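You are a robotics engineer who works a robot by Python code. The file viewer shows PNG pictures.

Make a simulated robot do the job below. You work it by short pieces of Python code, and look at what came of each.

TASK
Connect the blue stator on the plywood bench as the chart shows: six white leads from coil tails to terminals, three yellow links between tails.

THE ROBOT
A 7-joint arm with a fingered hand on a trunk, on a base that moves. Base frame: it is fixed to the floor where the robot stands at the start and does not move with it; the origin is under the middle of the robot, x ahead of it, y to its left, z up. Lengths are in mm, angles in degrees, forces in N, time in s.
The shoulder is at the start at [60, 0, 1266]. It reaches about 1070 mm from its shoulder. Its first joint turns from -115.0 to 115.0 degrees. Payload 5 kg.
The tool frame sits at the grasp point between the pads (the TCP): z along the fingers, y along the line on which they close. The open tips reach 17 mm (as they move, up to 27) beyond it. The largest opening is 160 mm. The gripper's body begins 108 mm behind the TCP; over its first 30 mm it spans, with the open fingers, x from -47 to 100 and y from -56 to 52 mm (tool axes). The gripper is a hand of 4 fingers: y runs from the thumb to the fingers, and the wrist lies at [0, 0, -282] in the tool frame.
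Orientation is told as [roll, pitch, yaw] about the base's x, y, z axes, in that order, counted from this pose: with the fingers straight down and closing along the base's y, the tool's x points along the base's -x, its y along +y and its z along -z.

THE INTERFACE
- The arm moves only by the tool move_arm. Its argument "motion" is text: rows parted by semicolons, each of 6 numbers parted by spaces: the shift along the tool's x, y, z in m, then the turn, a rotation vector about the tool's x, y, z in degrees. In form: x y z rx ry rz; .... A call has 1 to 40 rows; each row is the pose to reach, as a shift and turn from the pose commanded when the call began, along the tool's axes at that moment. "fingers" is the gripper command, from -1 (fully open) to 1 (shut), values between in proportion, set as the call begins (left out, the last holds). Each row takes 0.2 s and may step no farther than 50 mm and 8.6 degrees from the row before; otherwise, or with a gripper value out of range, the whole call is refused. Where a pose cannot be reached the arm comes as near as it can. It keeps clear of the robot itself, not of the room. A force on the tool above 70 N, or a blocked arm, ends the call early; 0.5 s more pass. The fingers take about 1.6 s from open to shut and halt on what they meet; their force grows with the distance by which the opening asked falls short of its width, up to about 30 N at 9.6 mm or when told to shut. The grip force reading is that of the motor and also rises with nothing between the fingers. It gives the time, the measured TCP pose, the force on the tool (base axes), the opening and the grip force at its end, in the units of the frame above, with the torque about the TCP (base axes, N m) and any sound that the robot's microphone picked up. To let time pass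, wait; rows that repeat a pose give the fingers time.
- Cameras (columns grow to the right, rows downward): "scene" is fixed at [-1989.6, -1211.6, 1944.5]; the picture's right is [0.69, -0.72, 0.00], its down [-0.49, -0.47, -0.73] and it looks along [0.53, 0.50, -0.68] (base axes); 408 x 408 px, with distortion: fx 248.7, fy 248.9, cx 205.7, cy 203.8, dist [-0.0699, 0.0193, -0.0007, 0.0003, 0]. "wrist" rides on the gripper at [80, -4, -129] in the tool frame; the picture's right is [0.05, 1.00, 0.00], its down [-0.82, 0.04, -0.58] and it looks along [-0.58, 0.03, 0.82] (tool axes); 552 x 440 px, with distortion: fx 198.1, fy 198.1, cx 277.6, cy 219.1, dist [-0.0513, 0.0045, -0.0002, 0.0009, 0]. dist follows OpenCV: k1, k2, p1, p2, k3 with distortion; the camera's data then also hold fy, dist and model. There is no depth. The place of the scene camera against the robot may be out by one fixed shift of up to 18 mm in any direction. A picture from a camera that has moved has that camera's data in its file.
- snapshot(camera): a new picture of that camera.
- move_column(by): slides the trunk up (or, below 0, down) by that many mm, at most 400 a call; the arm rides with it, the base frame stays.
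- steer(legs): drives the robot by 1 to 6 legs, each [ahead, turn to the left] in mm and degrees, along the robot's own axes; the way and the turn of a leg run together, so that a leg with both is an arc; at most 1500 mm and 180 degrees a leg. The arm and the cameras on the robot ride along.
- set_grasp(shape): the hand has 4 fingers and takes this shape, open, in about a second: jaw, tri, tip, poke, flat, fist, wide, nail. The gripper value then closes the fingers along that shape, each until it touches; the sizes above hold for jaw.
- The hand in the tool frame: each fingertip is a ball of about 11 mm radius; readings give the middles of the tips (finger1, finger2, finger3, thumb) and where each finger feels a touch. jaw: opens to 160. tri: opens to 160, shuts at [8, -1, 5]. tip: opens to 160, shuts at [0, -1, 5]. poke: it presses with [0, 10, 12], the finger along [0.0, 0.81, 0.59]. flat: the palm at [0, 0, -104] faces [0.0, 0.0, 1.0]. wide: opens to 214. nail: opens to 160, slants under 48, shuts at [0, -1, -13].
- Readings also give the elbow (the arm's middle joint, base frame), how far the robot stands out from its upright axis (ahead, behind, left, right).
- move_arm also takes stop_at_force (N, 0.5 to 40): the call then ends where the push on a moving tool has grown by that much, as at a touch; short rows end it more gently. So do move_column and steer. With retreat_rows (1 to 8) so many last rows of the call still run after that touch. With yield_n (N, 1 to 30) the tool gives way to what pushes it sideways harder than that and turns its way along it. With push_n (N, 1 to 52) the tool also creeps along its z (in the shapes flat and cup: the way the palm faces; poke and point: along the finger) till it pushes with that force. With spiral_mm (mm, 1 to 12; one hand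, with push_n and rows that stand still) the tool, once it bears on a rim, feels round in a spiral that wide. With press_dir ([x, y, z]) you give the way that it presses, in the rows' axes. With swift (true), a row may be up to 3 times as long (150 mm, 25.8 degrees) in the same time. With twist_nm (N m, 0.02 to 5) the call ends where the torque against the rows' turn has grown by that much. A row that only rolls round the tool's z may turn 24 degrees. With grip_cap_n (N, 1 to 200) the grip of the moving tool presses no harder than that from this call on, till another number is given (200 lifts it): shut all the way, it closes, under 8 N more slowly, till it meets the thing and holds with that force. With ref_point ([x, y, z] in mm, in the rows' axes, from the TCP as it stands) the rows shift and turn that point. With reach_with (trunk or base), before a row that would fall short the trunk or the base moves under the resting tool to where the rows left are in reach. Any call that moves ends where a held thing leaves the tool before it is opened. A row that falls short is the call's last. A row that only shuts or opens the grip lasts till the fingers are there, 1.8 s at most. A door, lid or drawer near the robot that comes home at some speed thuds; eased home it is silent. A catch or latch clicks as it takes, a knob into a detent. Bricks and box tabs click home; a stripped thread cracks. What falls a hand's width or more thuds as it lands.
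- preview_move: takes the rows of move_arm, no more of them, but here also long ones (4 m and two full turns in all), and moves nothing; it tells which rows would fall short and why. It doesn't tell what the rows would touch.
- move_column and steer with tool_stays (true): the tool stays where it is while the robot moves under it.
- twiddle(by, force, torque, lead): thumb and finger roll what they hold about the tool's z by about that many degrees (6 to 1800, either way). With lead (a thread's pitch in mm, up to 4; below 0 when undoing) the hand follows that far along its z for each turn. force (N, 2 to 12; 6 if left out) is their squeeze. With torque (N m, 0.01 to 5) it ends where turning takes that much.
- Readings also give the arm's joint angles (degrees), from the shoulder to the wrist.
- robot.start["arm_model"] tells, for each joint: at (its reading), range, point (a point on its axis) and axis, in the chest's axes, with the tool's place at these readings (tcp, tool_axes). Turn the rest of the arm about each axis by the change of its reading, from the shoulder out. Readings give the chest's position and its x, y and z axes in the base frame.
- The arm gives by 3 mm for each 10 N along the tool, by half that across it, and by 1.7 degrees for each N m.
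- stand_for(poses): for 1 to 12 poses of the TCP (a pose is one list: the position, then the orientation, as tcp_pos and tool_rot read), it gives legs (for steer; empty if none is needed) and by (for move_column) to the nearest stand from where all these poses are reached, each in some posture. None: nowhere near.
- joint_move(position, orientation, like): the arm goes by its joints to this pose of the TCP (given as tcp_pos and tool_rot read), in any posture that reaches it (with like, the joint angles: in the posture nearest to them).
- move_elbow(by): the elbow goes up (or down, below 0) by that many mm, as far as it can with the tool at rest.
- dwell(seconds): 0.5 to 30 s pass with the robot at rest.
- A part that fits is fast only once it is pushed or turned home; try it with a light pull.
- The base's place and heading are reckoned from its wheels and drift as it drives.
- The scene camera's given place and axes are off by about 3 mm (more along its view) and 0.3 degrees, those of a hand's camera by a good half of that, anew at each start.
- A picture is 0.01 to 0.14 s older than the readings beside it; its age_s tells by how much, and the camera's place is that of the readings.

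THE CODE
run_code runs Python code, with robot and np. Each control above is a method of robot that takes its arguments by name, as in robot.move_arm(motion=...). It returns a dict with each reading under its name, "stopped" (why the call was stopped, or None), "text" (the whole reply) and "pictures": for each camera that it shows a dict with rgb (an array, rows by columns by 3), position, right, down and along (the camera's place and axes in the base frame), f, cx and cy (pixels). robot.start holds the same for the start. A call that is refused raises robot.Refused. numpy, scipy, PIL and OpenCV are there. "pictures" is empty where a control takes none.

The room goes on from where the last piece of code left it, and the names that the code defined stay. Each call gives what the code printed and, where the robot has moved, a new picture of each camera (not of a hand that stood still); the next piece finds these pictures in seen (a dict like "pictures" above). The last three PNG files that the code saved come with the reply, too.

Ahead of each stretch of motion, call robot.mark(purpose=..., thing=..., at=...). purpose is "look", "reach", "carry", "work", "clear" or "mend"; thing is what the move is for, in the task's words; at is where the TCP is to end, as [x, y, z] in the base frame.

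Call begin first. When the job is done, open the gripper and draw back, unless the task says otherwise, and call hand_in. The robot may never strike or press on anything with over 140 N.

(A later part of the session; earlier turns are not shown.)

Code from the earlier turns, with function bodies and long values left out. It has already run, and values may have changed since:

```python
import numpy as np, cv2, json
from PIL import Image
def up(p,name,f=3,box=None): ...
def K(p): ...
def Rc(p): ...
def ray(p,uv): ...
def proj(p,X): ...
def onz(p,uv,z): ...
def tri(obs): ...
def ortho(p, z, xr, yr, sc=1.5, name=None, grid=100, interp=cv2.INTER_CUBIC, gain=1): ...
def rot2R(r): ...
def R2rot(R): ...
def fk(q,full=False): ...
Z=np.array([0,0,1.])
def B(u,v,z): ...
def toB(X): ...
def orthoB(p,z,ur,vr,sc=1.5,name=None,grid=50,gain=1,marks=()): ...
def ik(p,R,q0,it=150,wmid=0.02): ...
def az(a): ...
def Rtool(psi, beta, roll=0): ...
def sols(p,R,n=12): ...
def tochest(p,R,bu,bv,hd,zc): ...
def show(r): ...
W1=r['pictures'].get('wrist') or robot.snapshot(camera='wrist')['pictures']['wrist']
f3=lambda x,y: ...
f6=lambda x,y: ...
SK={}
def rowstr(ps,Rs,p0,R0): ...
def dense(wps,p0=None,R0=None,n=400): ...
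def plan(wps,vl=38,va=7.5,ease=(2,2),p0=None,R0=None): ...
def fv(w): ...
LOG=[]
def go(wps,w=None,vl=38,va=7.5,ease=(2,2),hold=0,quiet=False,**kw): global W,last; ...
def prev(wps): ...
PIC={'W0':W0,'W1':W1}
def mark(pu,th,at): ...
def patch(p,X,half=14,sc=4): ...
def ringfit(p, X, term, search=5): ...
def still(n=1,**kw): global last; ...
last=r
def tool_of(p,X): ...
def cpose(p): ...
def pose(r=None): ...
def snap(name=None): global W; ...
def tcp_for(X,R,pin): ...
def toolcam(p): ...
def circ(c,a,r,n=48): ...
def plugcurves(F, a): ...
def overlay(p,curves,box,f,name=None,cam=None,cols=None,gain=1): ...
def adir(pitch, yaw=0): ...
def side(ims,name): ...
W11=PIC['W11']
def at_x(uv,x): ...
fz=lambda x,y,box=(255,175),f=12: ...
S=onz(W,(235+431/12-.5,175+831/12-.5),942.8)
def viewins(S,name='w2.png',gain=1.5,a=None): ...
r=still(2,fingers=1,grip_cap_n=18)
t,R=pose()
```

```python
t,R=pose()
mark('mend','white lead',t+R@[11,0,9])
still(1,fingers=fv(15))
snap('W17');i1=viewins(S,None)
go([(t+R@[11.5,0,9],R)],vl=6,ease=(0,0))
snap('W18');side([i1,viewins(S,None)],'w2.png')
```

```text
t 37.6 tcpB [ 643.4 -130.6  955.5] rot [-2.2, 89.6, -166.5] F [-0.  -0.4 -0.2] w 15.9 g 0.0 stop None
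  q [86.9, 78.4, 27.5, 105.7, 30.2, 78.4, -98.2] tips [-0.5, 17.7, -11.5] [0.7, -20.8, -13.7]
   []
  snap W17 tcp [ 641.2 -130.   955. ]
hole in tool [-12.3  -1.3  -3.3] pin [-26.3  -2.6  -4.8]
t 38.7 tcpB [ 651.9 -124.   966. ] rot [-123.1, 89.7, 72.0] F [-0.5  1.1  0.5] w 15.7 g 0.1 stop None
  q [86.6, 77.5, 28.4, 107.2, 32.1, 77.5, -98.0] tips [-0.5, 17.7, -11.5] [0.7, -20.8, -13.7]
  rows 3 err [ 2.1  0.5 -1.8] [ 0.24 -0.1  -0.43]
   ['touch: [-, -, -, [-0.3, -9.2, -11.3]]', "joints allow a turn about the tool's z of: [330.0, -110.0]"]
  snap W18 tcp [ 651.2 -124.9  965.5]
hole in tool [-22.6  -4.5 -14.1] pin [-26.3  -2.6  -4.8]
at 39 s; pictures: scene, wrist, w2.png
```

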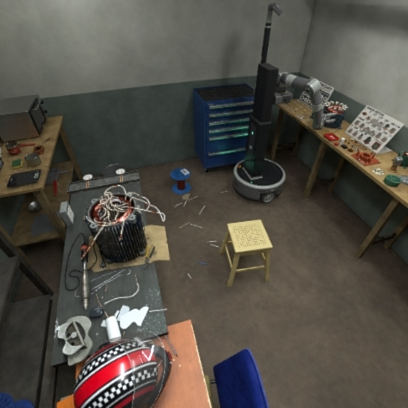

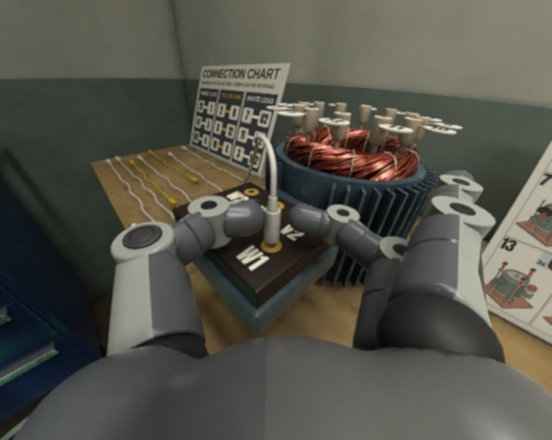

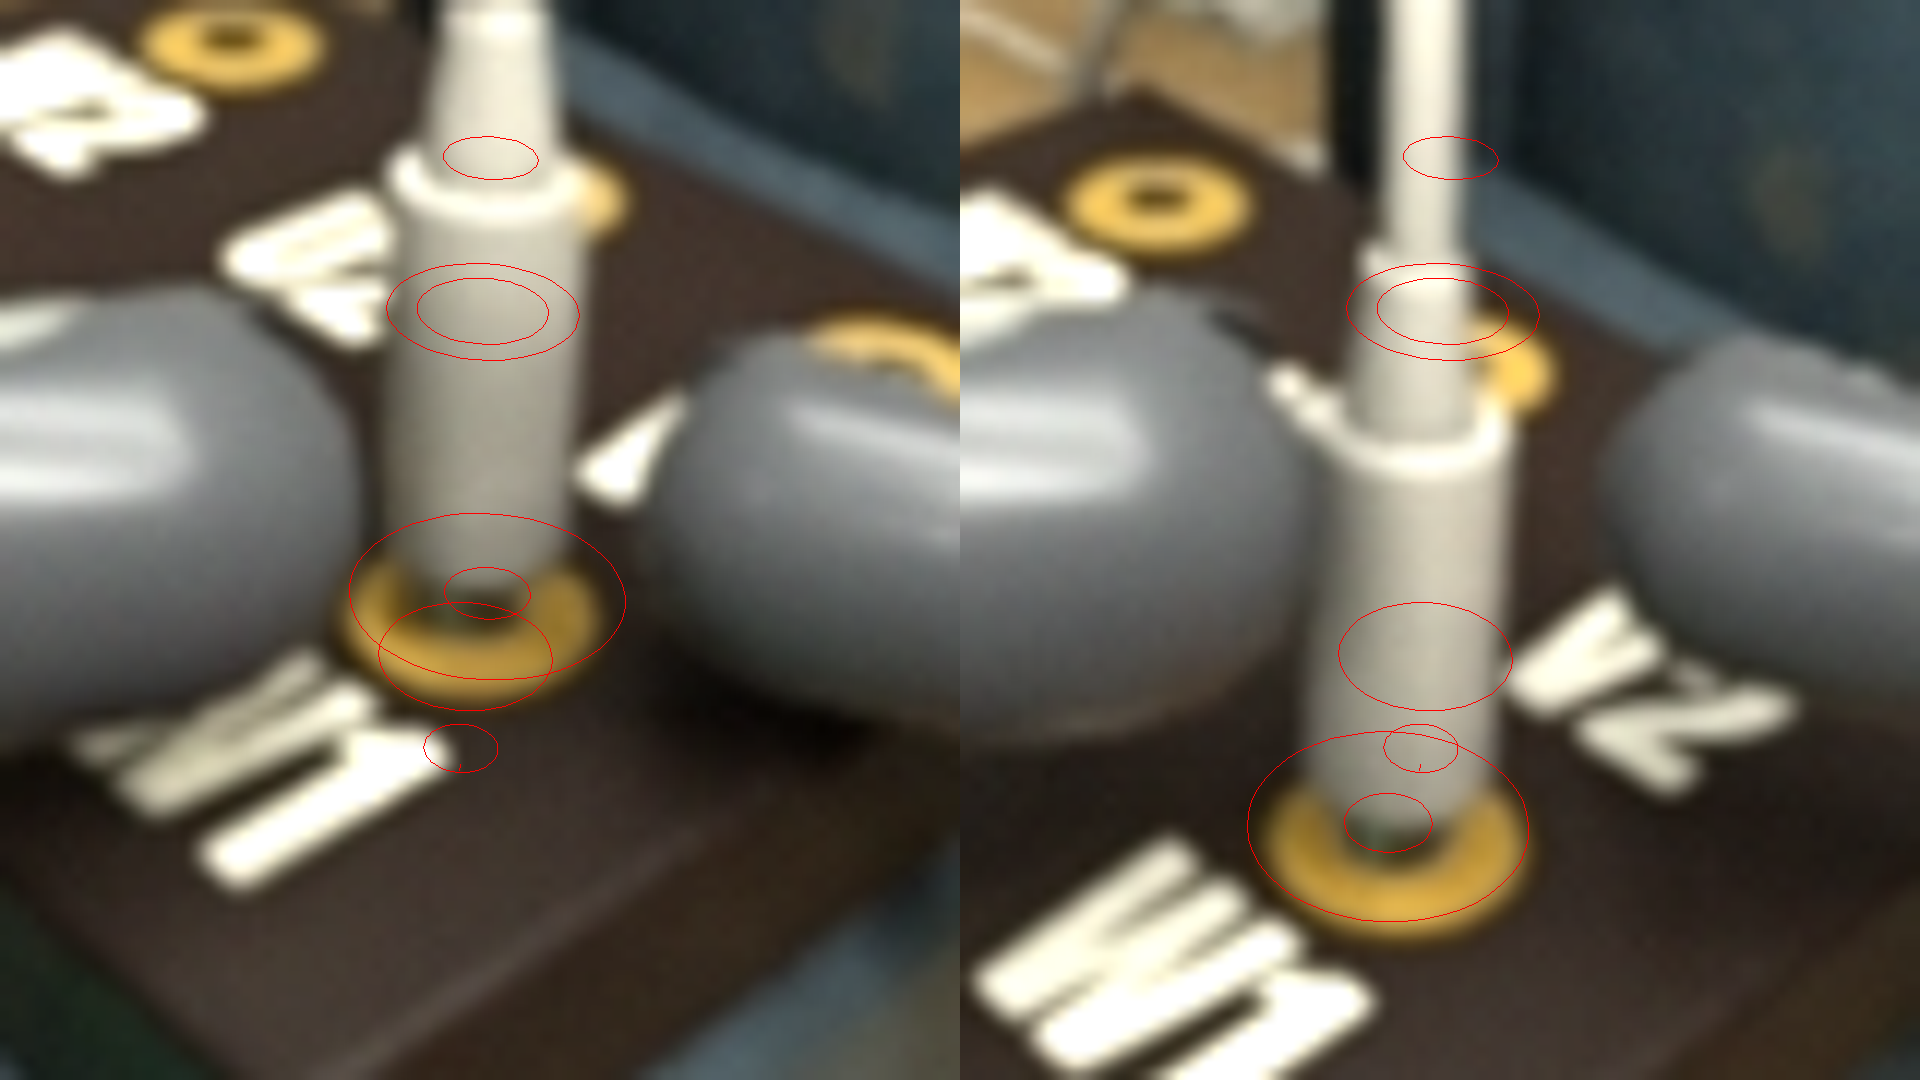

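```python
def px12(x,y,box=(235,175)): return (box[0]+x/12-.5,box[1]+y/12-.5)
def height_over(p,hole_px,top_px,z):
    Sx=onz(p,hole_px,z);d=ray(p,top_px);o=p['position']
    k=((Sx-o)[:2]@d[:2])/(d[:2]@d[:2]);return (o+k*d)[2]-z,Sx
print(height_over(W,px12(435,838),px12(460,420),942.8))
mark('work','white lead',pose()[0]+[0,0,-7])
still(1,fingers=1,grip_cap_n=25)
snap('W19');i1=viewins(S,None)
t,R=pose()
go([(t+[0,0,-11],R)],vl=1.4,ease=(0,0),hold=2,stop_at_force=18)
snap('W20');side([i1,viewins(S,None)],'w2.png')
```

```text
(np.float64(31.403409010241717), array([ 489.2160133 , -429.35651938,  942.8       ]))
t 39.6 tcpB [ 651.9 -123.8  966.1] rot [-124.2, 89.7, 70.9] F [-1.   0.6  1.4] w 7.3 g 25.1 stop None
  q [86.6, 77.5, 28.4, 107.2, 32.1, 77.5, -98.0] tips [0.4, 12.6, -12.6] [0.0, -16.8, -14.5]
   ['touch: [-, [-0.4, 4.6, -11.0], -, [-1.0, -7.9, -11.7]]']
  snap W19 tcp [ 651.2 -124.7  965.6]
hole in tool [-22.8  -4.5 -14.3] pin [-26.3  -2.6  -4.8]
t 41.8 tcpB [ 650.6 -124.9  961.4] rot [-121.9, 89.6, 73.1] F [-3.6  0.8 15.4] w 5.1 g 25.4 stop None
  q [86.5, 78.4, 28.1, 106.4, 31.9, 77.6, -98.1] tips [0.4, 12.6, -12.6] [-0.3, -15.6, -15.2]
  rows 10 err [-0.7 -0.2  6.8] [ 0.06  0.03 -0.14]
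   ['mean force: [-2.19, 3.05, 15.0]', 'touch: [-, [-0.1, 4.9, -11.1], -, [-1.1, -6.5, -11.0]]', "joints allow a turn about the tool's z of: [330.0, -110.0]", 'heard: snap']
  snap W20 tcp [ 650.2 -125.4  961.1]
hole in tool [-18.2  -4.1 -13.1] pin [-26.3  -2.6  -4.8]
at 42 s; pictures: scene, wrist, w2.png
```

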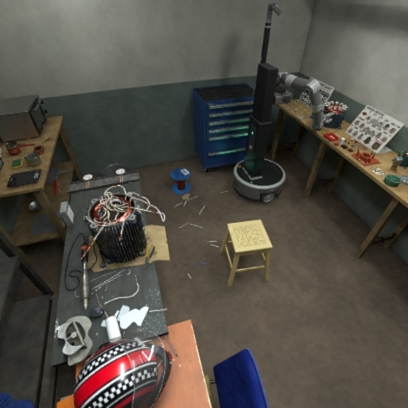

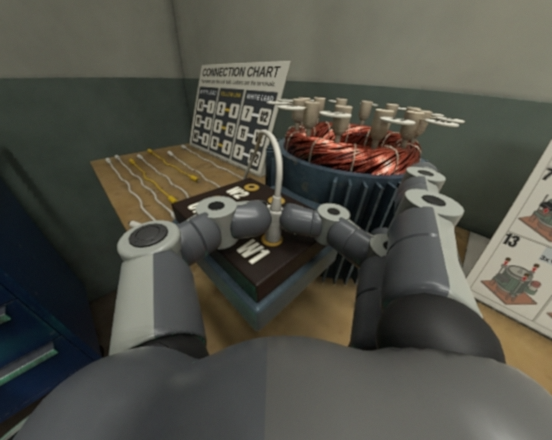

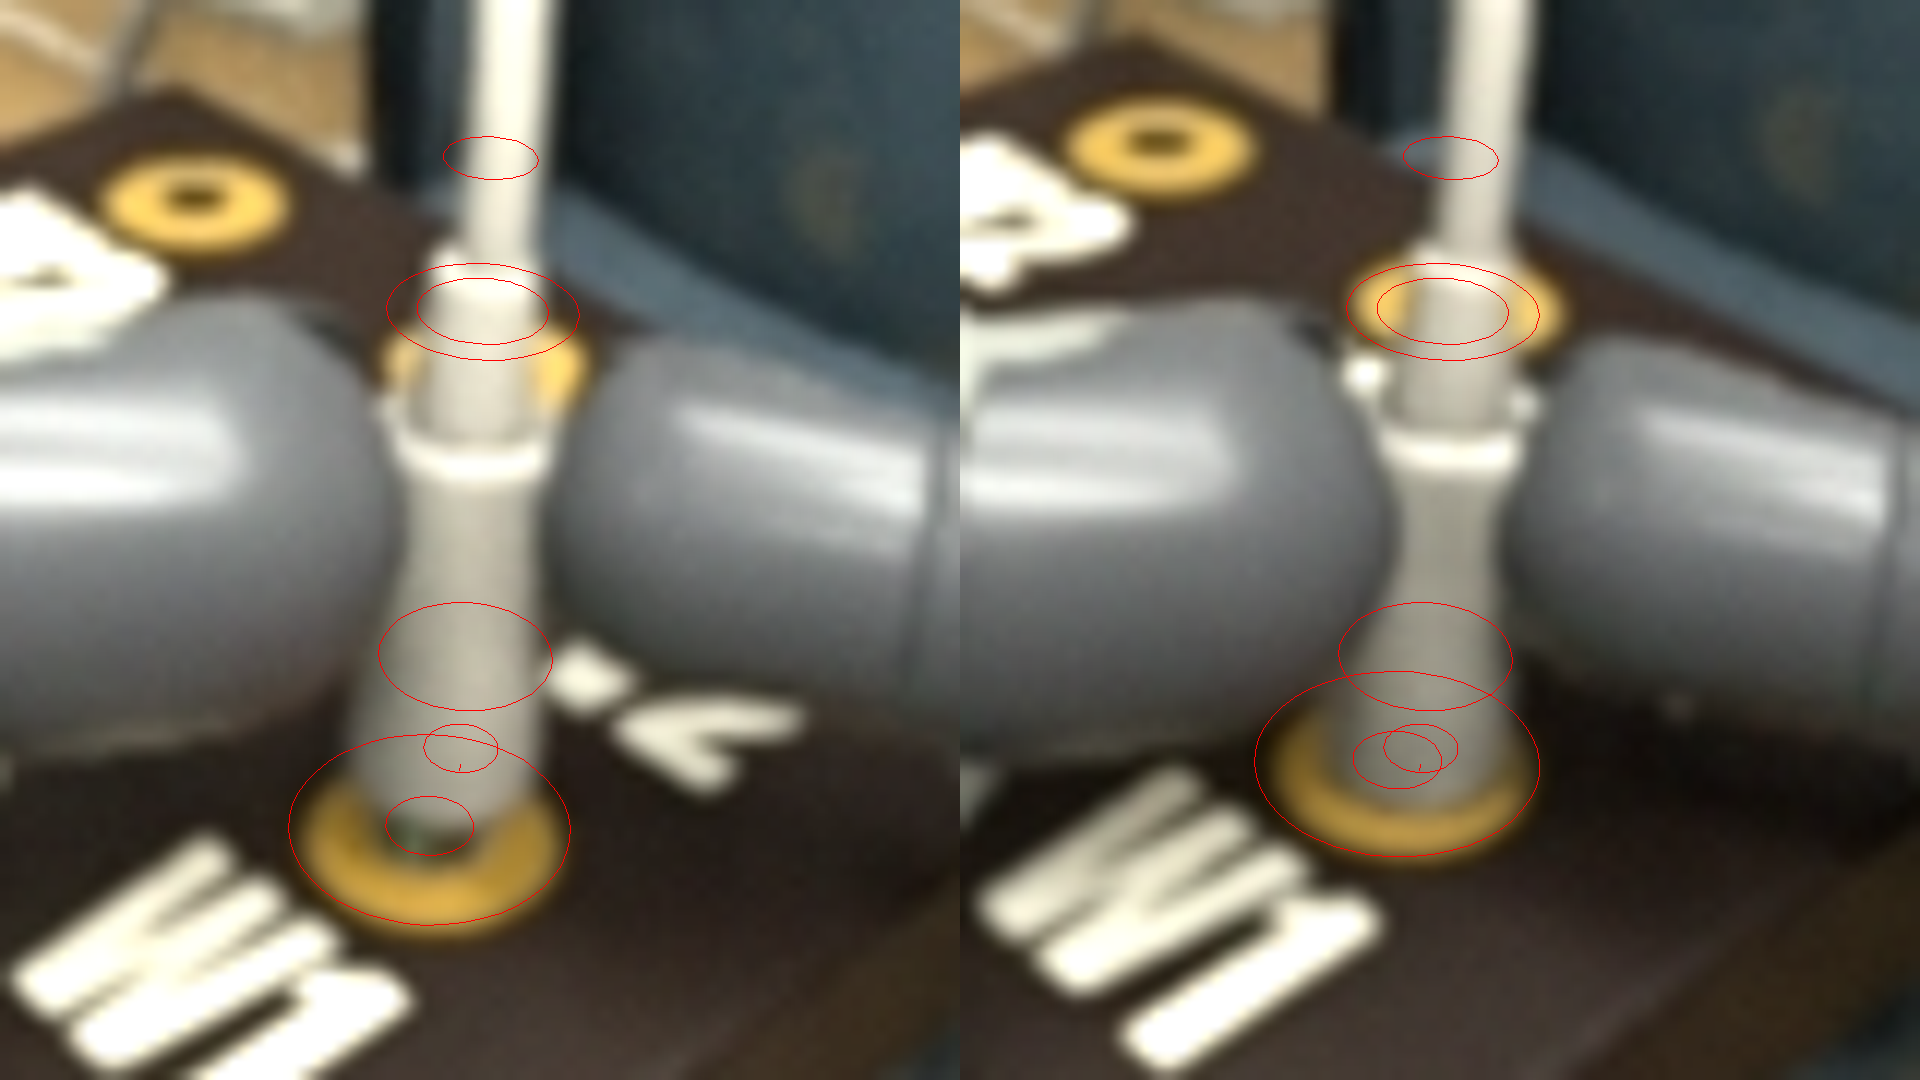

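```python
print(last['fingertips'])
def rel(d,n=1,hold=0,w=None,**kw):
    # shift d (base frame) from the commanded pose
    global last
    t,R=pose();dd=R.T@np.array(d,float)/1000
    rows=[dd*(i+1)/n for i in range(n)]+[dd]*hold
    if w is not None: kw['fingers']=fv(w)
    r=robot.move_arm(motion='; '.join('%.5f %.5f %.5f 0 0 0'%tuple(x) for x in rows),**kw);last=r;show(r)
    print('  ',[l for l in r['text'].split('\n') if l.startswith(('touch','stopped','mean','heard')) or ':' not in l])
    LOG.append({k:v for k,v in r.items() if k!='pictures'});return r
rel([0,0,8.5],3,hold=2)
snap('W21');viewins(S)
```

```text
[[30.0, 102.3, 1.7], [0.4, 12.6, -12.6], [-29.7, 94.6, 3.4], [-0.3, -15.6, -15.2]]
t 42.9 tcpB [ 651.6 -124.8  961.3] rot [-97.1, 89.6, 98.1] F [-3.8  2.8 -1.2] w 5.0 g 24.8 stop None
  q [86.6, 78.0, 28.2, 106.7, 31.9, 77.5, -98.0] tips [0.4, 12.6, -12.6] [-0.3, -15.6, -15.2]
   ['mean force: [-1.3, 4.59, -1.33]', 'touch: [-, [1.0, 5.0, -10.6], -, [-0.5, -7.0, -10.6]]']
  snap W21 tcp [ 651.  -124.9  961.8]
hole in tool [-19.   -4.4 -14. ] pin [-26.3  -2.6  -4.8]
at 43 s; pictures: scene, wrist, w2.png
```

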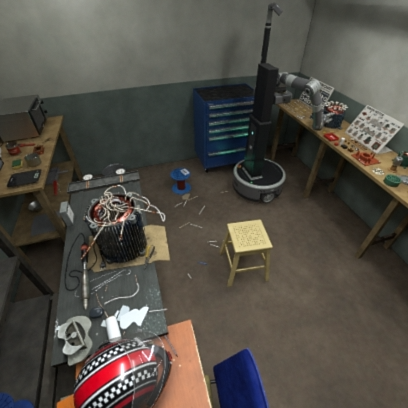

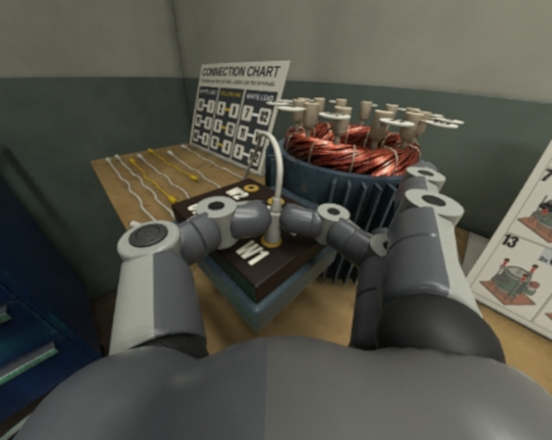

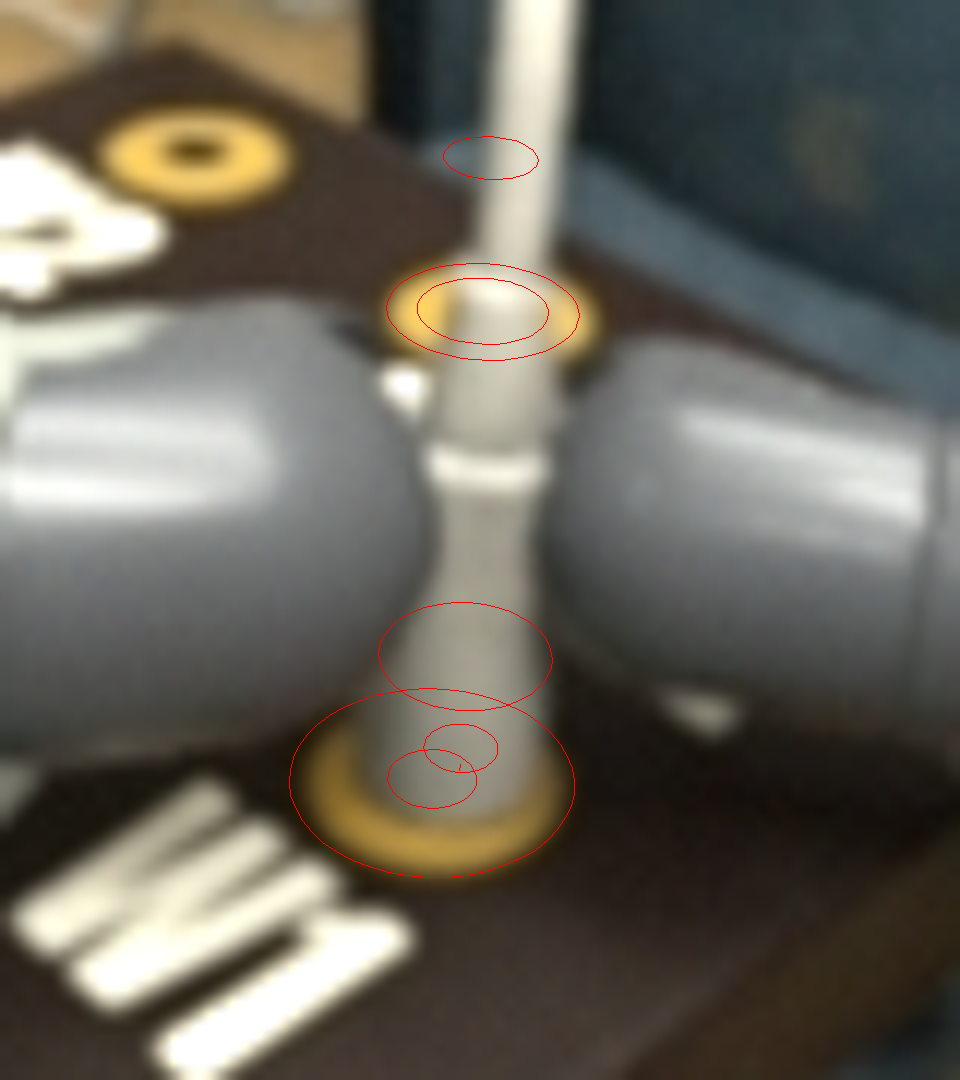

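```python
rel([0,0,1.5],1,hold=2)
snap('W22');i1=viewins(S,None)
t,R=pose()
mark('clear','white lead',t+R@[40,0,-45])
still(1,fingers=fv(24))
snap('W23');side([i1,viewins(S,None)],'w2.png')
```

```text
t 43.6 tcpB [ 651.1 -125.5  963.2] rot [-104.0, 89.7, 91.2] F [-1.6  2.3 -3.5] w 5.0 g 25.2 stop None
  q [86.7, 77.9, 28.3, 106.8, 31.9, 77.5, -98.0] tips [0.4, 12.6, -12.6] [-0.3, -15.6, -15.2]
   ['mean force: [-1.0, 3.44, -3.41]', 'touch: [-, [0.8, 4.9, -11.1], -, [-0.7, -6.4, -10.9]]']
  snap W22 tcp [ 649.1 -124.7  961.8]
hole in tool [-19.   -2.9 -12.8] pin [-26.3  -2.6  -4.8]
t 46.0 tcpB [ 650.9 -125.5  962.7] rot [-125.3, 89.7, 69.8] F [-0.8 -0.4 -0.3] w 23.8 g 0.0 stop None
  q [86.7, 78.1, 28.3, 106.7, 31.8, 77.6, -98.1] tips [0.1, 22.5, -12.2] [-0.6, -25.5, -13.7]
   []
  snap W23 tcp [ 649.6 -126.4  961.8]
hole in tool [-19.   -4.5 -12. ] pin [-26.3  -2.6  -4.8]
at 46 s; pictures: scene, wrist, w2.png
```

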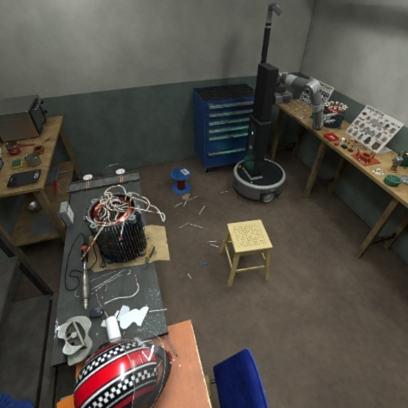

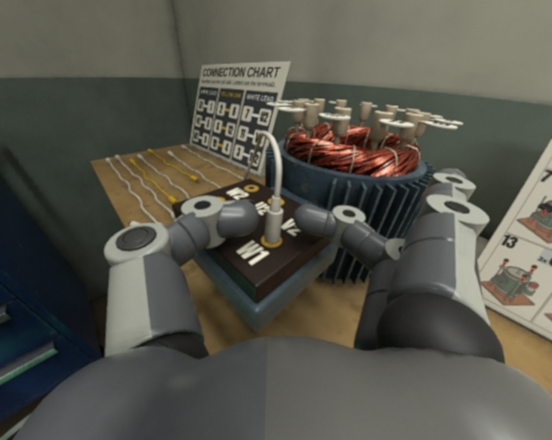

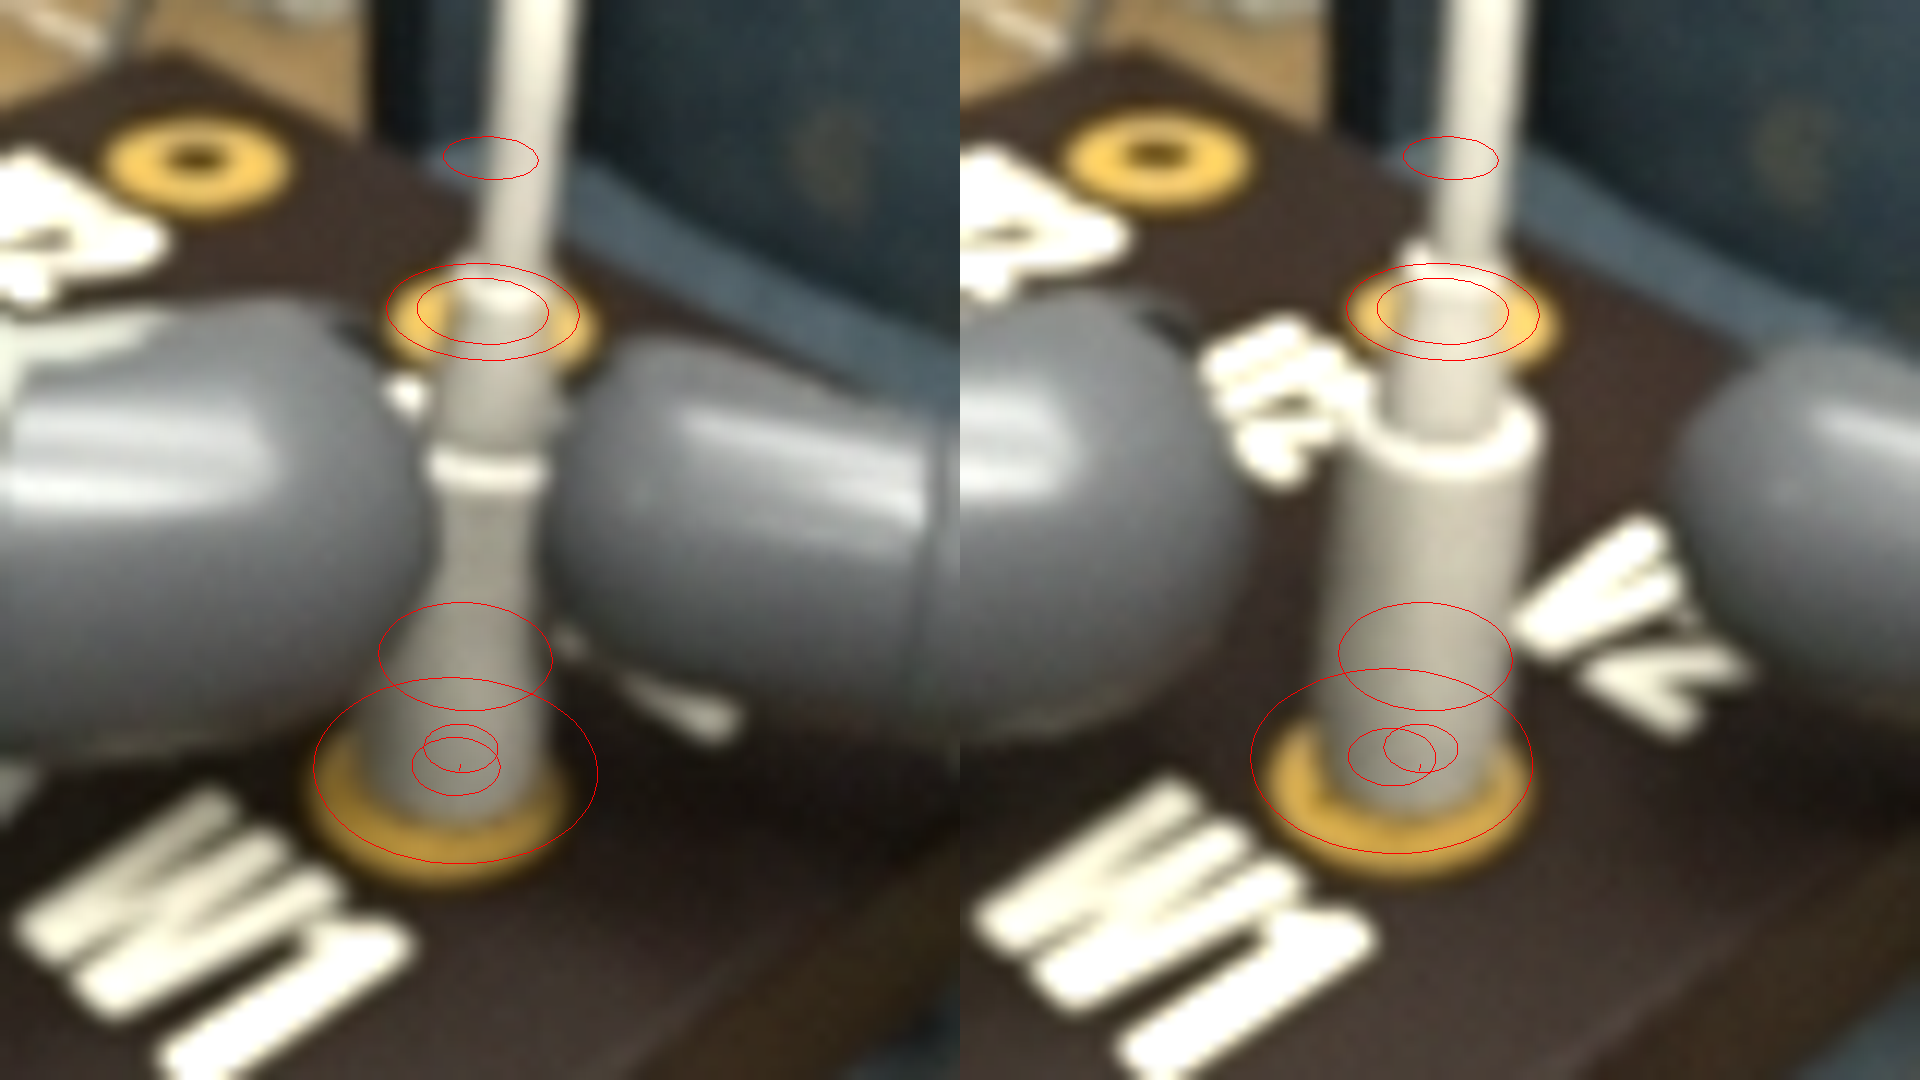

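```python
im=Image.fromarray(PIC['W16']['rgb']).crop((100,150,520,370));im=im.resize((1680,880),Image.BICUBIC);im.save('w2.png')
im=Image.fromarray(PIC['W23']['rgb']).crop((100,150,520,370));im=im.resize((1680,880),Image.BICUBIC);im.save('w3.png')
for nm,uv,xs in [('th dist',(650,616),(11,13,15)),('th mid',(447,706),(13,15,17,19)),('f2 dist',(1000,635),(10,12,14)),('f2 mid',(1178,740),(10,12,14)),('f1 dist',(1320,530),(40,42,44)),('f1 mid',(1383,622),(40,42,44))]:
    print(nm,[at_x(f3(*uv),x).round(1) for x in xs])
for nm,a,b,x in [('th dist',(590,628),(712,612),14),('th mid',(357,735),(545,690),16),('f2 dist',(950,632),(1048,640),12),('f1 mid',(1287,605),(1478,660),43),('f1 dist',(1258,520),(1383,550),42)]:
    print(nm,'dia',np.linalg.norm(at_x(f3(*a),x)-at_x(f3(*b),x)))
```

```text
th dist [array([ 11. , -40.9, -16.4]), array([ 13. , -39.9, -19.7]), array([ 15. , -38.8, -22.9])]
th mid [array([ 13. , -66.9, -51.3]), array([ 15. , -65. , -53.6]), array([ 17. , -63.1, -55.8]), array([ 19. , -61.3, -58.1])]
f2 dist [array([ 10. ,  36.7, -16.3]), array([ 12. ,  35.5, -19.5]), array([ 14. ,  34.3, -22.6])]
f2 mid [array([ 10. ,  62.2, -49.2]), array([ 12. ,  60.3, -51.4]), array([ 14. ,  58.4, -53.6])]
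f1 dist [array([ 40. ,  95.2, -18.9]), array([ 42. ,  90.3, -24.3]), array([ 44. ,  85.4, -29.7])]
f1 mid [array([ 40. ,  79.7, -55.1]), array([ 42. ,  75.5, -58.7]), array([ 44. ,  71.4, -62.3])]
th dist dia 24.753385344878744
th mid dia 27.629956930447484
f2 dist dia 21.317931589319343
f1 mid dia 22.418250340264205
f1 dist dia 20.847320329592264
at 46 s; pictures: w2.png, w3.png
```

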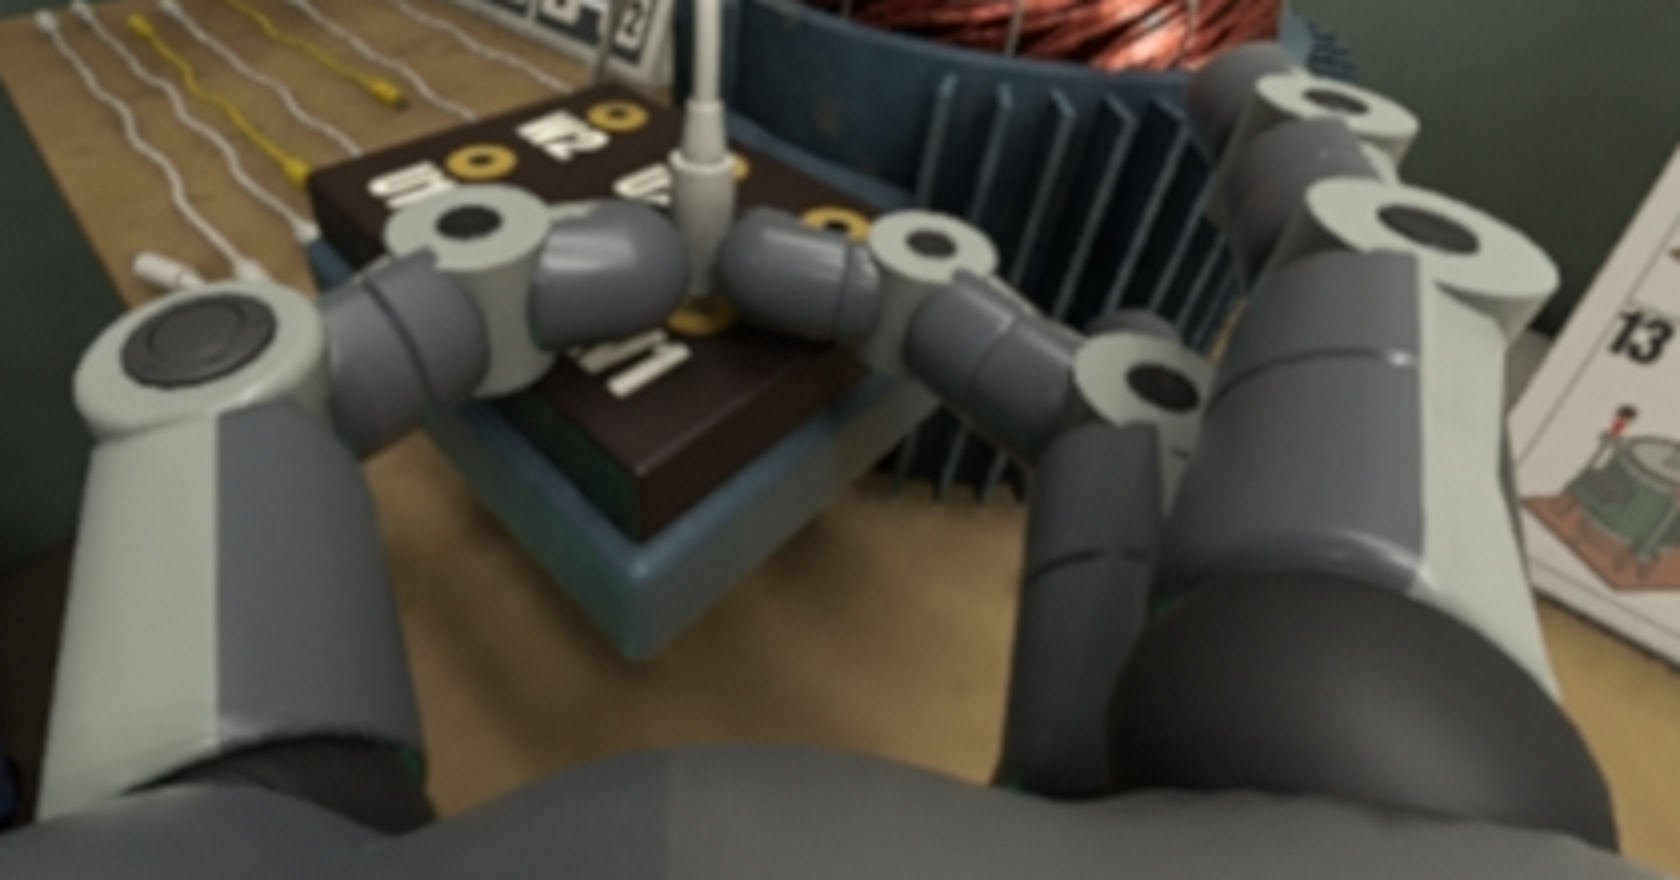

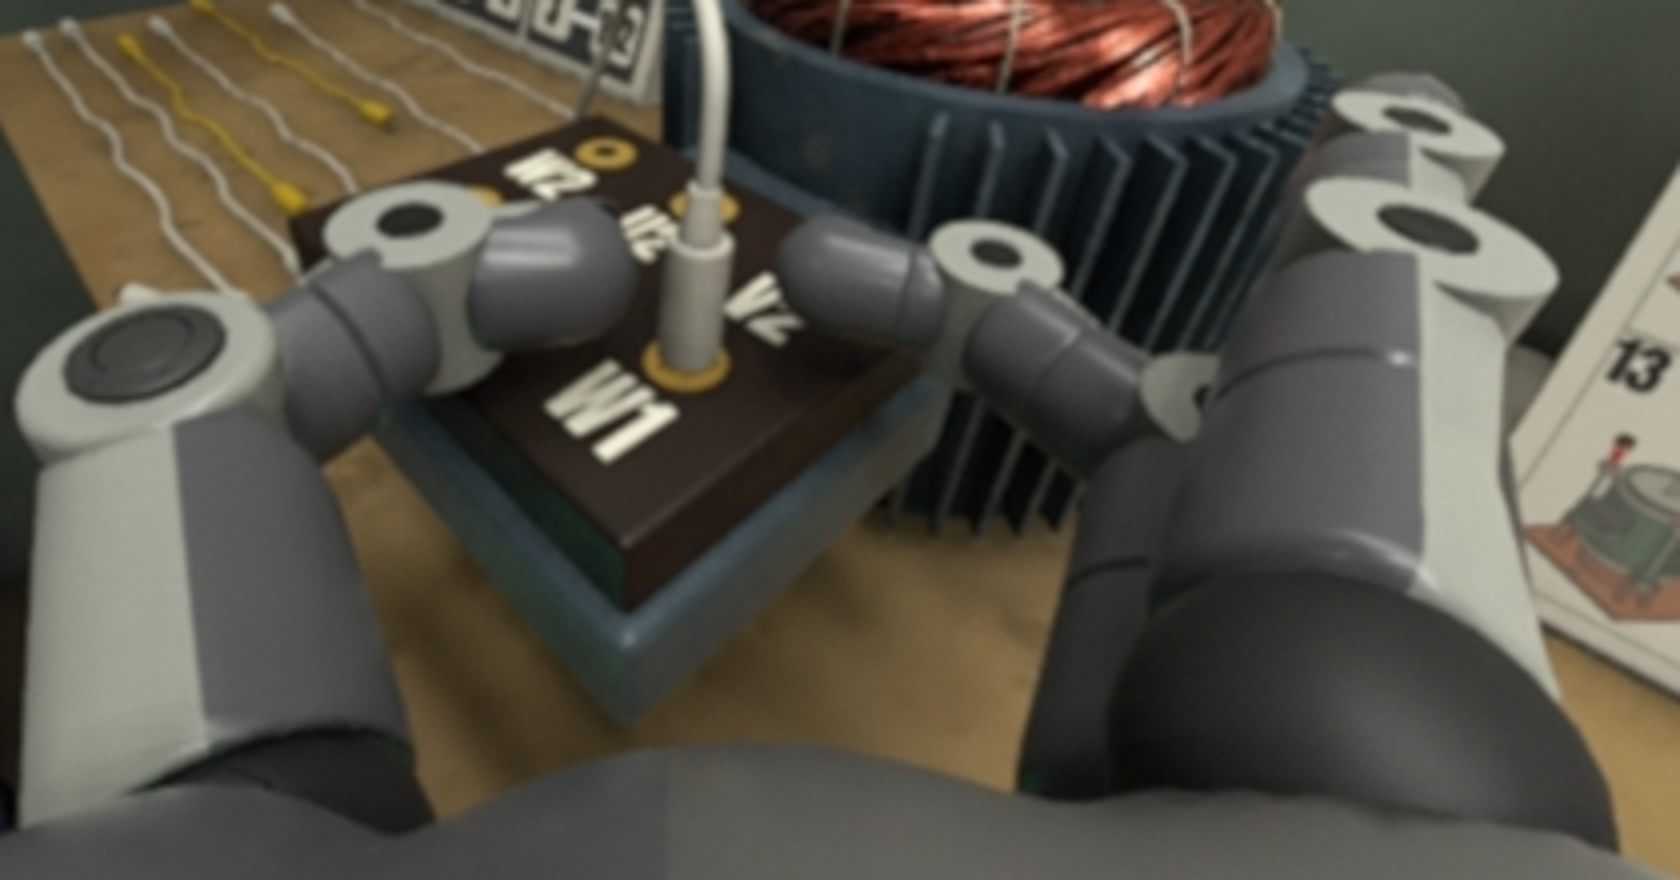

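```python
for uv in [(137,263),(180,278),(250,275),(305,228)]:
    print(toB(onz(PIC['W16'],(100+uv[0]/4,150+uv[1]/4),826)).round())
t,R=pose()
wp=[(t+R@[12,0,-35],R),(B(585,-140,1060),Rtool(25,65)),(B(600,20,1090),Rtool(-40,15)),(B(610,140,960),Rtool(-90,-20))]
prev(wp+[(B(590,200,822),Rtool(-90,-35,8))])
```

```text
[577. 163. 826.]
[589. 138. 826.]
[613. 121. 826.]
[647. 143. 826.]
would fall short: row 3, 4, 5, 6, 7, 8, 9, 10, 11 (row 3: joint 4 at its end (1 is at the shoulder); short by 13.0 mm and 9.0 degrees; another posture of the arm reaches the last pose; with reach_with the robot looks for a place from which the rows are in reach)
fingertips at the last pose, as now bent (base frame): [[494.0, -84.0, 833.0], [592.0, -112.0, 838.0], [517.0, -43.0, 870.0], [632.0, -135.0, 833.0]]
at 46 s; pictures: scene, wrist
```

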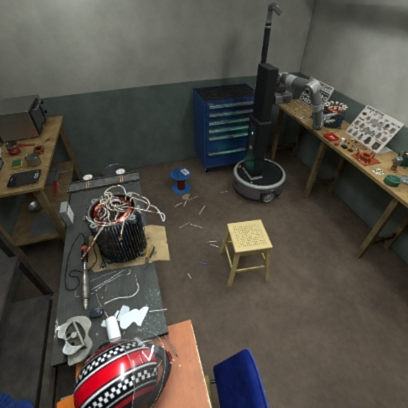

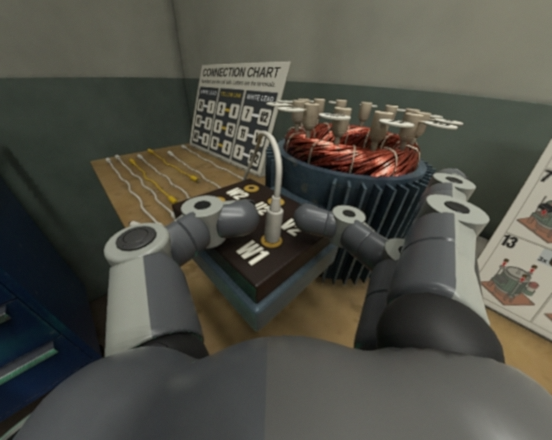

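```python
print('chartTR',toB(tri([(W11,f3(875,228)),(W1,f3(1047,907))])[0]),'chartTL',toB(tri([(W11,f3(617,221)),(W1,f3(1570,907))])[0]),'chartBR',toB(onz(W1,f3(997,598),821)),'posterBL',toB(onz(PIC['W2'],f3(835,722),821)))
# wall: dado line
for uvA in [(1000,290),(1500,365)]:
    d=toB(ray(W11,f3(*uvA)));o=toB(W11['position']);print([(o+d*(u-o[0])/d[0]).round() for u in (1050,1080,1110)])
d=toB(ray(W1,f3(800,893)));o=toB(W1['position']);print([(o+d*(u-o[0])/d[0]).round() for u in (1050,1080,1110)])
d=toB(ray(W1,f3(250,868)));print('postertop',[(o+d*(u-o[0])/d[0]).round() for u in (950,980,1010)])
TB=np.array([toB(SK[str(i)]) for i in range(1,13)]);CEN=TB.mean(0);print(CEN,np.hypot(*(TB-CEN)[:,:2].T).round(1))
for k,uv in {'1':(688,475),'3':(814,600),'11':(518,512)}.items(): X=toB(onz(W1,f3(*uv),1028));print('tag',k,X.round(),np.hypot(*(X-CEN)[:2]))
X=toB(tri([(W11,f3(1153,471)),(W1,f3(518,512))])[0]);print('tag11',X)
X=toB(tri([(W11,f3(988,450)),(W1,f3(590,468))])[0]);print('tag12',X)
overlay(W11,[circ(B(CEN[0],CEN[1],z),Z,r) for z,r in [(985,105),(975,118),(1005,80),(1029.6,72),(821,118)]],(220,90,460,310),6,'w2.png',gain=1.4)
```

```text
chartTR [ 986.71640035  171.96124122 1088.15993255] chartTL [ 983.19647964  588.20706111 1088.50112384] chartBR [895.56049398 174.52066174 821.        ] posterBL [ 854.40957248 -289.25565406  821.        ]
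[array([1050.,   88., 1050.]), array([1080.,  107., 1049.]), array([1110.,  125., 1047.])]
[array([1050., -233., 1048.]), array([1080., -234., 1047.]), array([1110., -235., 1045.])]
[array([1050.,   -0., 1044.]), array([1080.,   -0., 1024.]), array([1110.,   -0., 1005.])]
postertop [array([ 950., -339., 1114.]), array([ 980., -370., 1095.]), array([1010., -401., 1076.])]
[ 816.74642818  -92.09264341 1029.57866223] [70.7 70.3 70.2 70.1 69.9 70.1 70.1 70.1 70.4 70.1 70.1 69.9]
tag 1 [ 724.  -66. 1028.] 96.50664438417797
tag 3 [ 791.   -0. 1028.] 95.12023357556353
tag 11 [ 748. -157. 1028.] 94.70953070079008
tag11 [ 750.08814521 -159.8124896  1022.20996293]
tag12 [ 724.37597012 -117.00550111 1021.92470938]
at 46 s; pictures: w2.png
```

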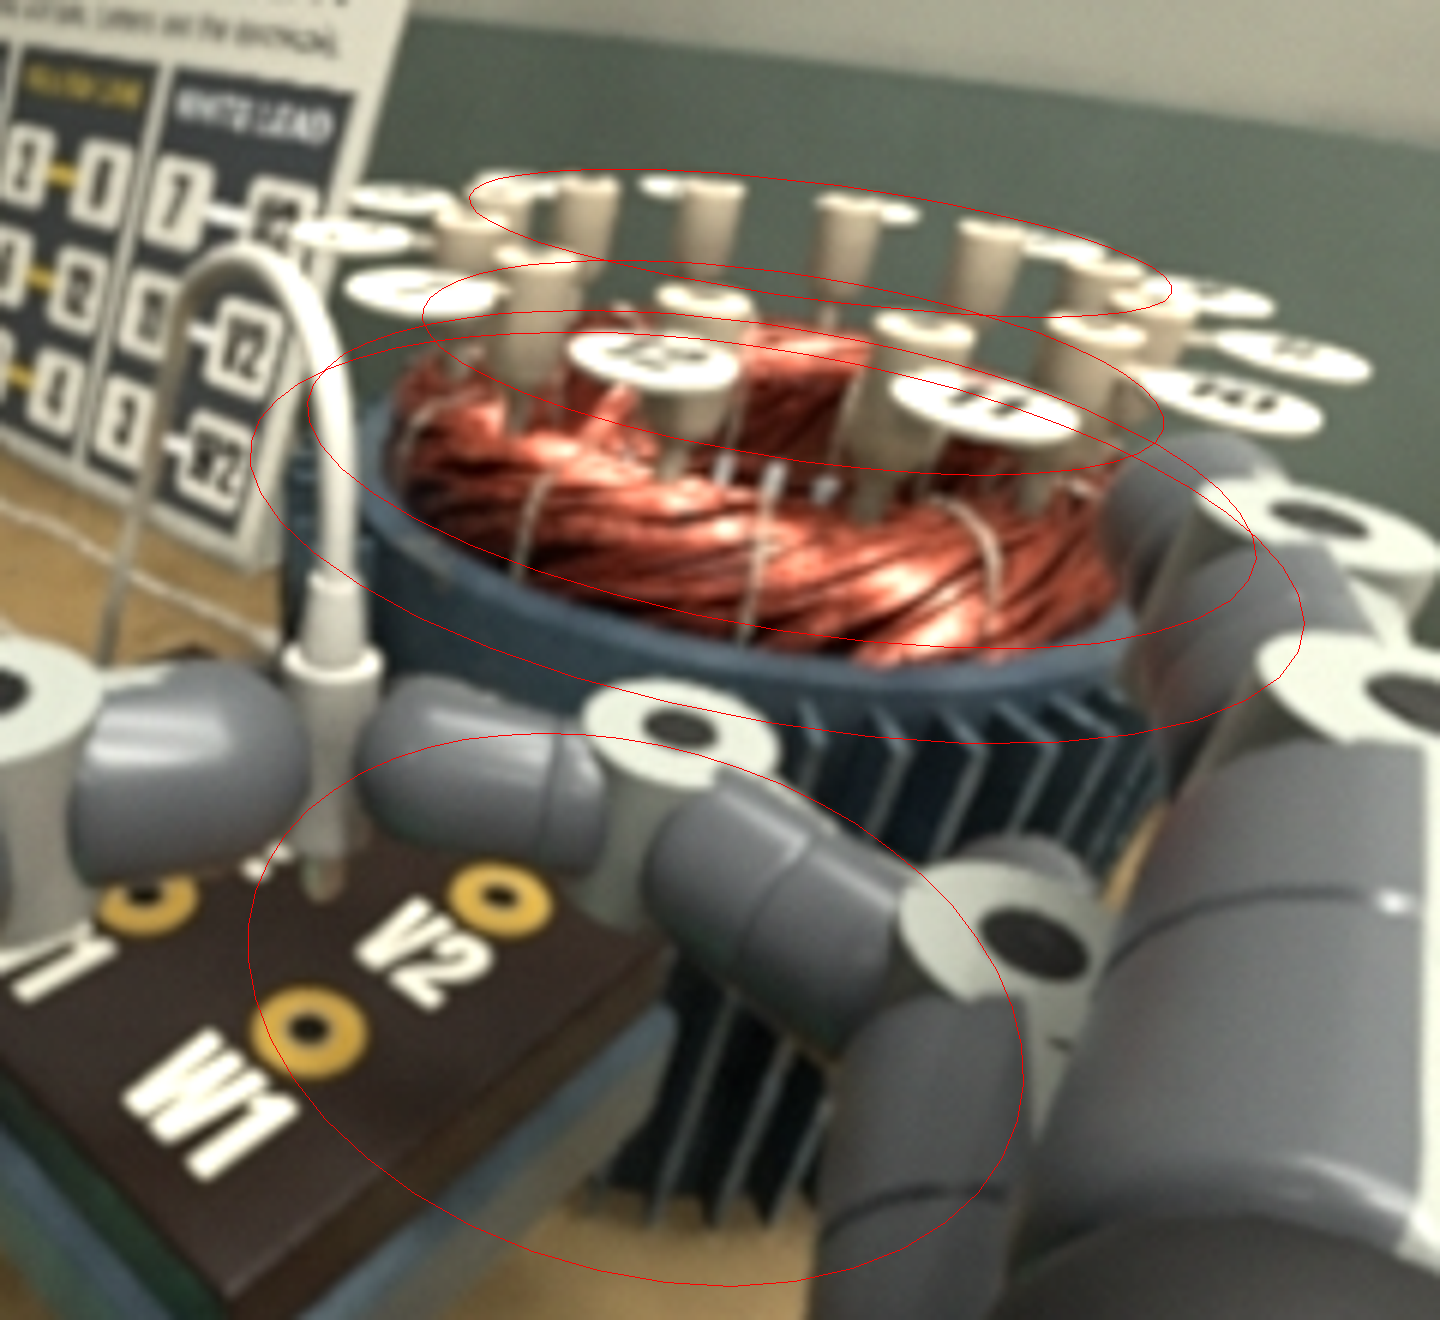

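```python
def caps(a,b,ra,rb,n):
    return [(*(np.array(a)+(np.array(b)-np.array(a))*t),ra+(rb-ra)*t) for t in np.linspace(0,1,n)]
def hand(w=7,shut=True):
    o=(w-7)/2;H={}
    H['thumb']=caps((0,-17-o,-14),(0,-40-o,-20),11.5,13,4)+caps((0,-40-o,-20),(0,-64-o*.7,-55),13,14.5,5)+caps((0,-64-o*.7,-55),(0,-42,-108),14.5,15,6)
    H['f2']=caps((0,12+o,-12),(0,35.5+o,-19.5),11,11.5,4)+caps((0,35.5+o,-19.5),(0,60+o*.7,-51),11.5,12,5)+caps((0,60+o*.7,-51),(0,42,-108),12,13,6)
    for nm,x in (('f1',30),('f3',-30)):
        H[nm]=caps((x,97,3) if shut else (x,122,-12),(x,95,-22),11,11.5,4)+caps((x,95,-22),(x,77,-57),11.5,12,4)+caps((x,77,-57),(x,42,-108),12,13,6)
    H['palm']=[(x,y,z,16) for x in (-31,0,33) for y in (-40,-14,12,36) for z in (-120,-151)]
    H['cam']=[(80,-4,-129,23)]
    H['wrist']=caps((0,0,-190),(0,0,-282),42,52,4)
    return {k:np.array(v) for k,v in H.items()}
def sbox(P,lo,hi):
    lo,hi=np.array(lo),np.array(hi);q=abs(P-(lo+hi)/2)-(hi-lo)/2
    return np.linalg.norm(np.maximum(q,0),axis=-1)+np.minimum(q.max(-1),0)
def scyl(P,c,r,z0,z1):
    q=np.stack([np.hypot(P[:,0]-c[0],P[:,1]-c[1])-r,abs(P[:,2]-(z0+z1)/2)-(z1-z0)/2],-1)
    return np.linalg.norm(np.maximum(q,0),axis=-1)+np.minimum(q.max(-1),0)
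def sboard(P,u0,u1,z1,v0,v1):
    a=np.array([u1-u0,z1-821.]);L=np.linalg.norm(a);a/=L;n=np.array([a[1],-a[0]])
    q=np.stack([P[:,0]-u0,P[:,2]-821],-1);return sbox(np.stack([q@a,q@n,P[:,1]],-1),(0,0,v0),(L,6,v1))
PLUGGED={'W1'}
def env(P,skip=()):
    E={'bench':sbox(P,(565,-2000,780),(1050,635,820.5)),'wall':1050-P[:,0],'board':sbox(P,(601,-154,920),(702,-29,941.5)),'box':sbox(P,(597,-158,875),(720,-25,923)),
       'stator':scyl(P,CEN,105,820,973),'coil':scyl(P,CEN,86,900,997),'chart':sboard(P,895,986,1089,172,592),'poster':sboard(P,854,962,1105,-720,-287),'tray':sbox(P,(578,-395,820),(682,-289,855)),'cyl':scyl(P,(648,-470),16,820,905)}
    E['tails']=np.min([scyl(P,t,8.5,990,1029.6) for t in TB],0)
    E['tags']=np.min([scyl(P,CEN+(t-CEN)*95/70,14,1020.5,1023) for t in TB],0)
    for k in PLUGGED:
        if k in skip: continue
        c=toB(SK[k]);E['plug'+k]=np.minimum(scyl(P,c,5.7,c[2],c[2]+27),scyl(P,c,3.8,c[2],c[2]+38))
    return E
def clear(p,R,w=7,shut=True,skip=(),top=3):
    H=hand(w,shut);nm=sum([[k]*len(v) for k,v in H.items()],[]);A=np.concatenate(list(H.values()))
    P=toB(p+A[:,:3]@R.T);E=env(P,skip);o=[]
    for k,d in E.items():
        d=d-A[:,3];i=d.argmin();o.append((round(float(d[i]),1),nm[i],k))
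    return sorted(o)[:top]
def shoulder():
    c=np.array(last['chest position']);return c+np.array(last['chest axes'])[0]*60
def check(wps,w=7,shut=True,skip=(),p0=None,R0=None,verbose=False,ignore=()):
    P,Rs=plan(wps,15,3,(0,0),p0,R0);sh=shoulder();best={};wd=[]
    for i,(p,R) in enumerate(zip(P,Rs)):
        wd.append(np.linalg.norm(p-282*R[:,2]-sh))
        for d,a,b in clear(p,R,w,shut,skip,20):
            if b not in best or d<best[b][0]: best[b]=(d,a,b,i)
    print('n',len(P),'wrist dist',int(min(wd)),int(max(wd)),'min at',int(np.argmin(wd)),sorted(v for k,v in best.items() if k not in ignore)[:5])
print(toB(shoulder()))
t,R=pose()
wp=[(t+R@[12,0,-35],R),(B(620,-160,1040),Rtool(45,55)),(B(625,-50,1075),Rtool(0,15)),(B(610,70,1010),Rtool(-50,-15)),(B(590,135,900),Rtool(-65,-33))]
check(wp,24,False,skip=())
prev(wp+[(B(583,150,815),Rtool(-65,-35))])
for th in (25,30,35,40):
    Rg=Rtool(-65,-th);p=B(583,150,820.5+11.3)-Rg@[0,-2.5,-13];print(th,clear(p,Rg,20,False,top=4))
```

```text
[ 220.98539419   45.24174969 1264.9       ]
n 63 wrist dist 339 531 min at 28 [(11.3, 'thumb', 'board', 0), (11.8, 'thumb', 'plugW1', 0), (29.6, 'thumb', 'box', 0), (50.0, 'cam', 'tags', 58), (56.1, 'f3', 'stator', 0)]
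every row is in reach
fingertips at the last pose, as now bent (base frame): [[462.0, -177.0, 809.0], [560.0, -161.0, 828.0], [460.0, -130.0, 847.0], [607.0, -166.0, 830.0]]
25 [(-0.5, 'f2', 'bench'), (42.5, 'cam', 'box'), (48.5, 'cam', 'board'), (84.4, 'wrist', 'tags')]
30 [(-0.5, 'f2', 'bench'), (37.3, 'cam', 'box'), (47.0, 'cam', 'board'), (65.1, 'wrist', 'tags')]
35 [(-0.4, 'f2', 'bench'), (32.9, 'cam', 'box'), (47.1, 'wrist', 'board'), (47.1, 'wrist', 'tags')]
40 [(-0.4, 'f2', 'bench'), (27.0, 'wrist', 'tags'), (29.8, 'cam', 'box'), (30.1, 'wrist', 'board')]
at 46 s; pictures: scene, wrist
```

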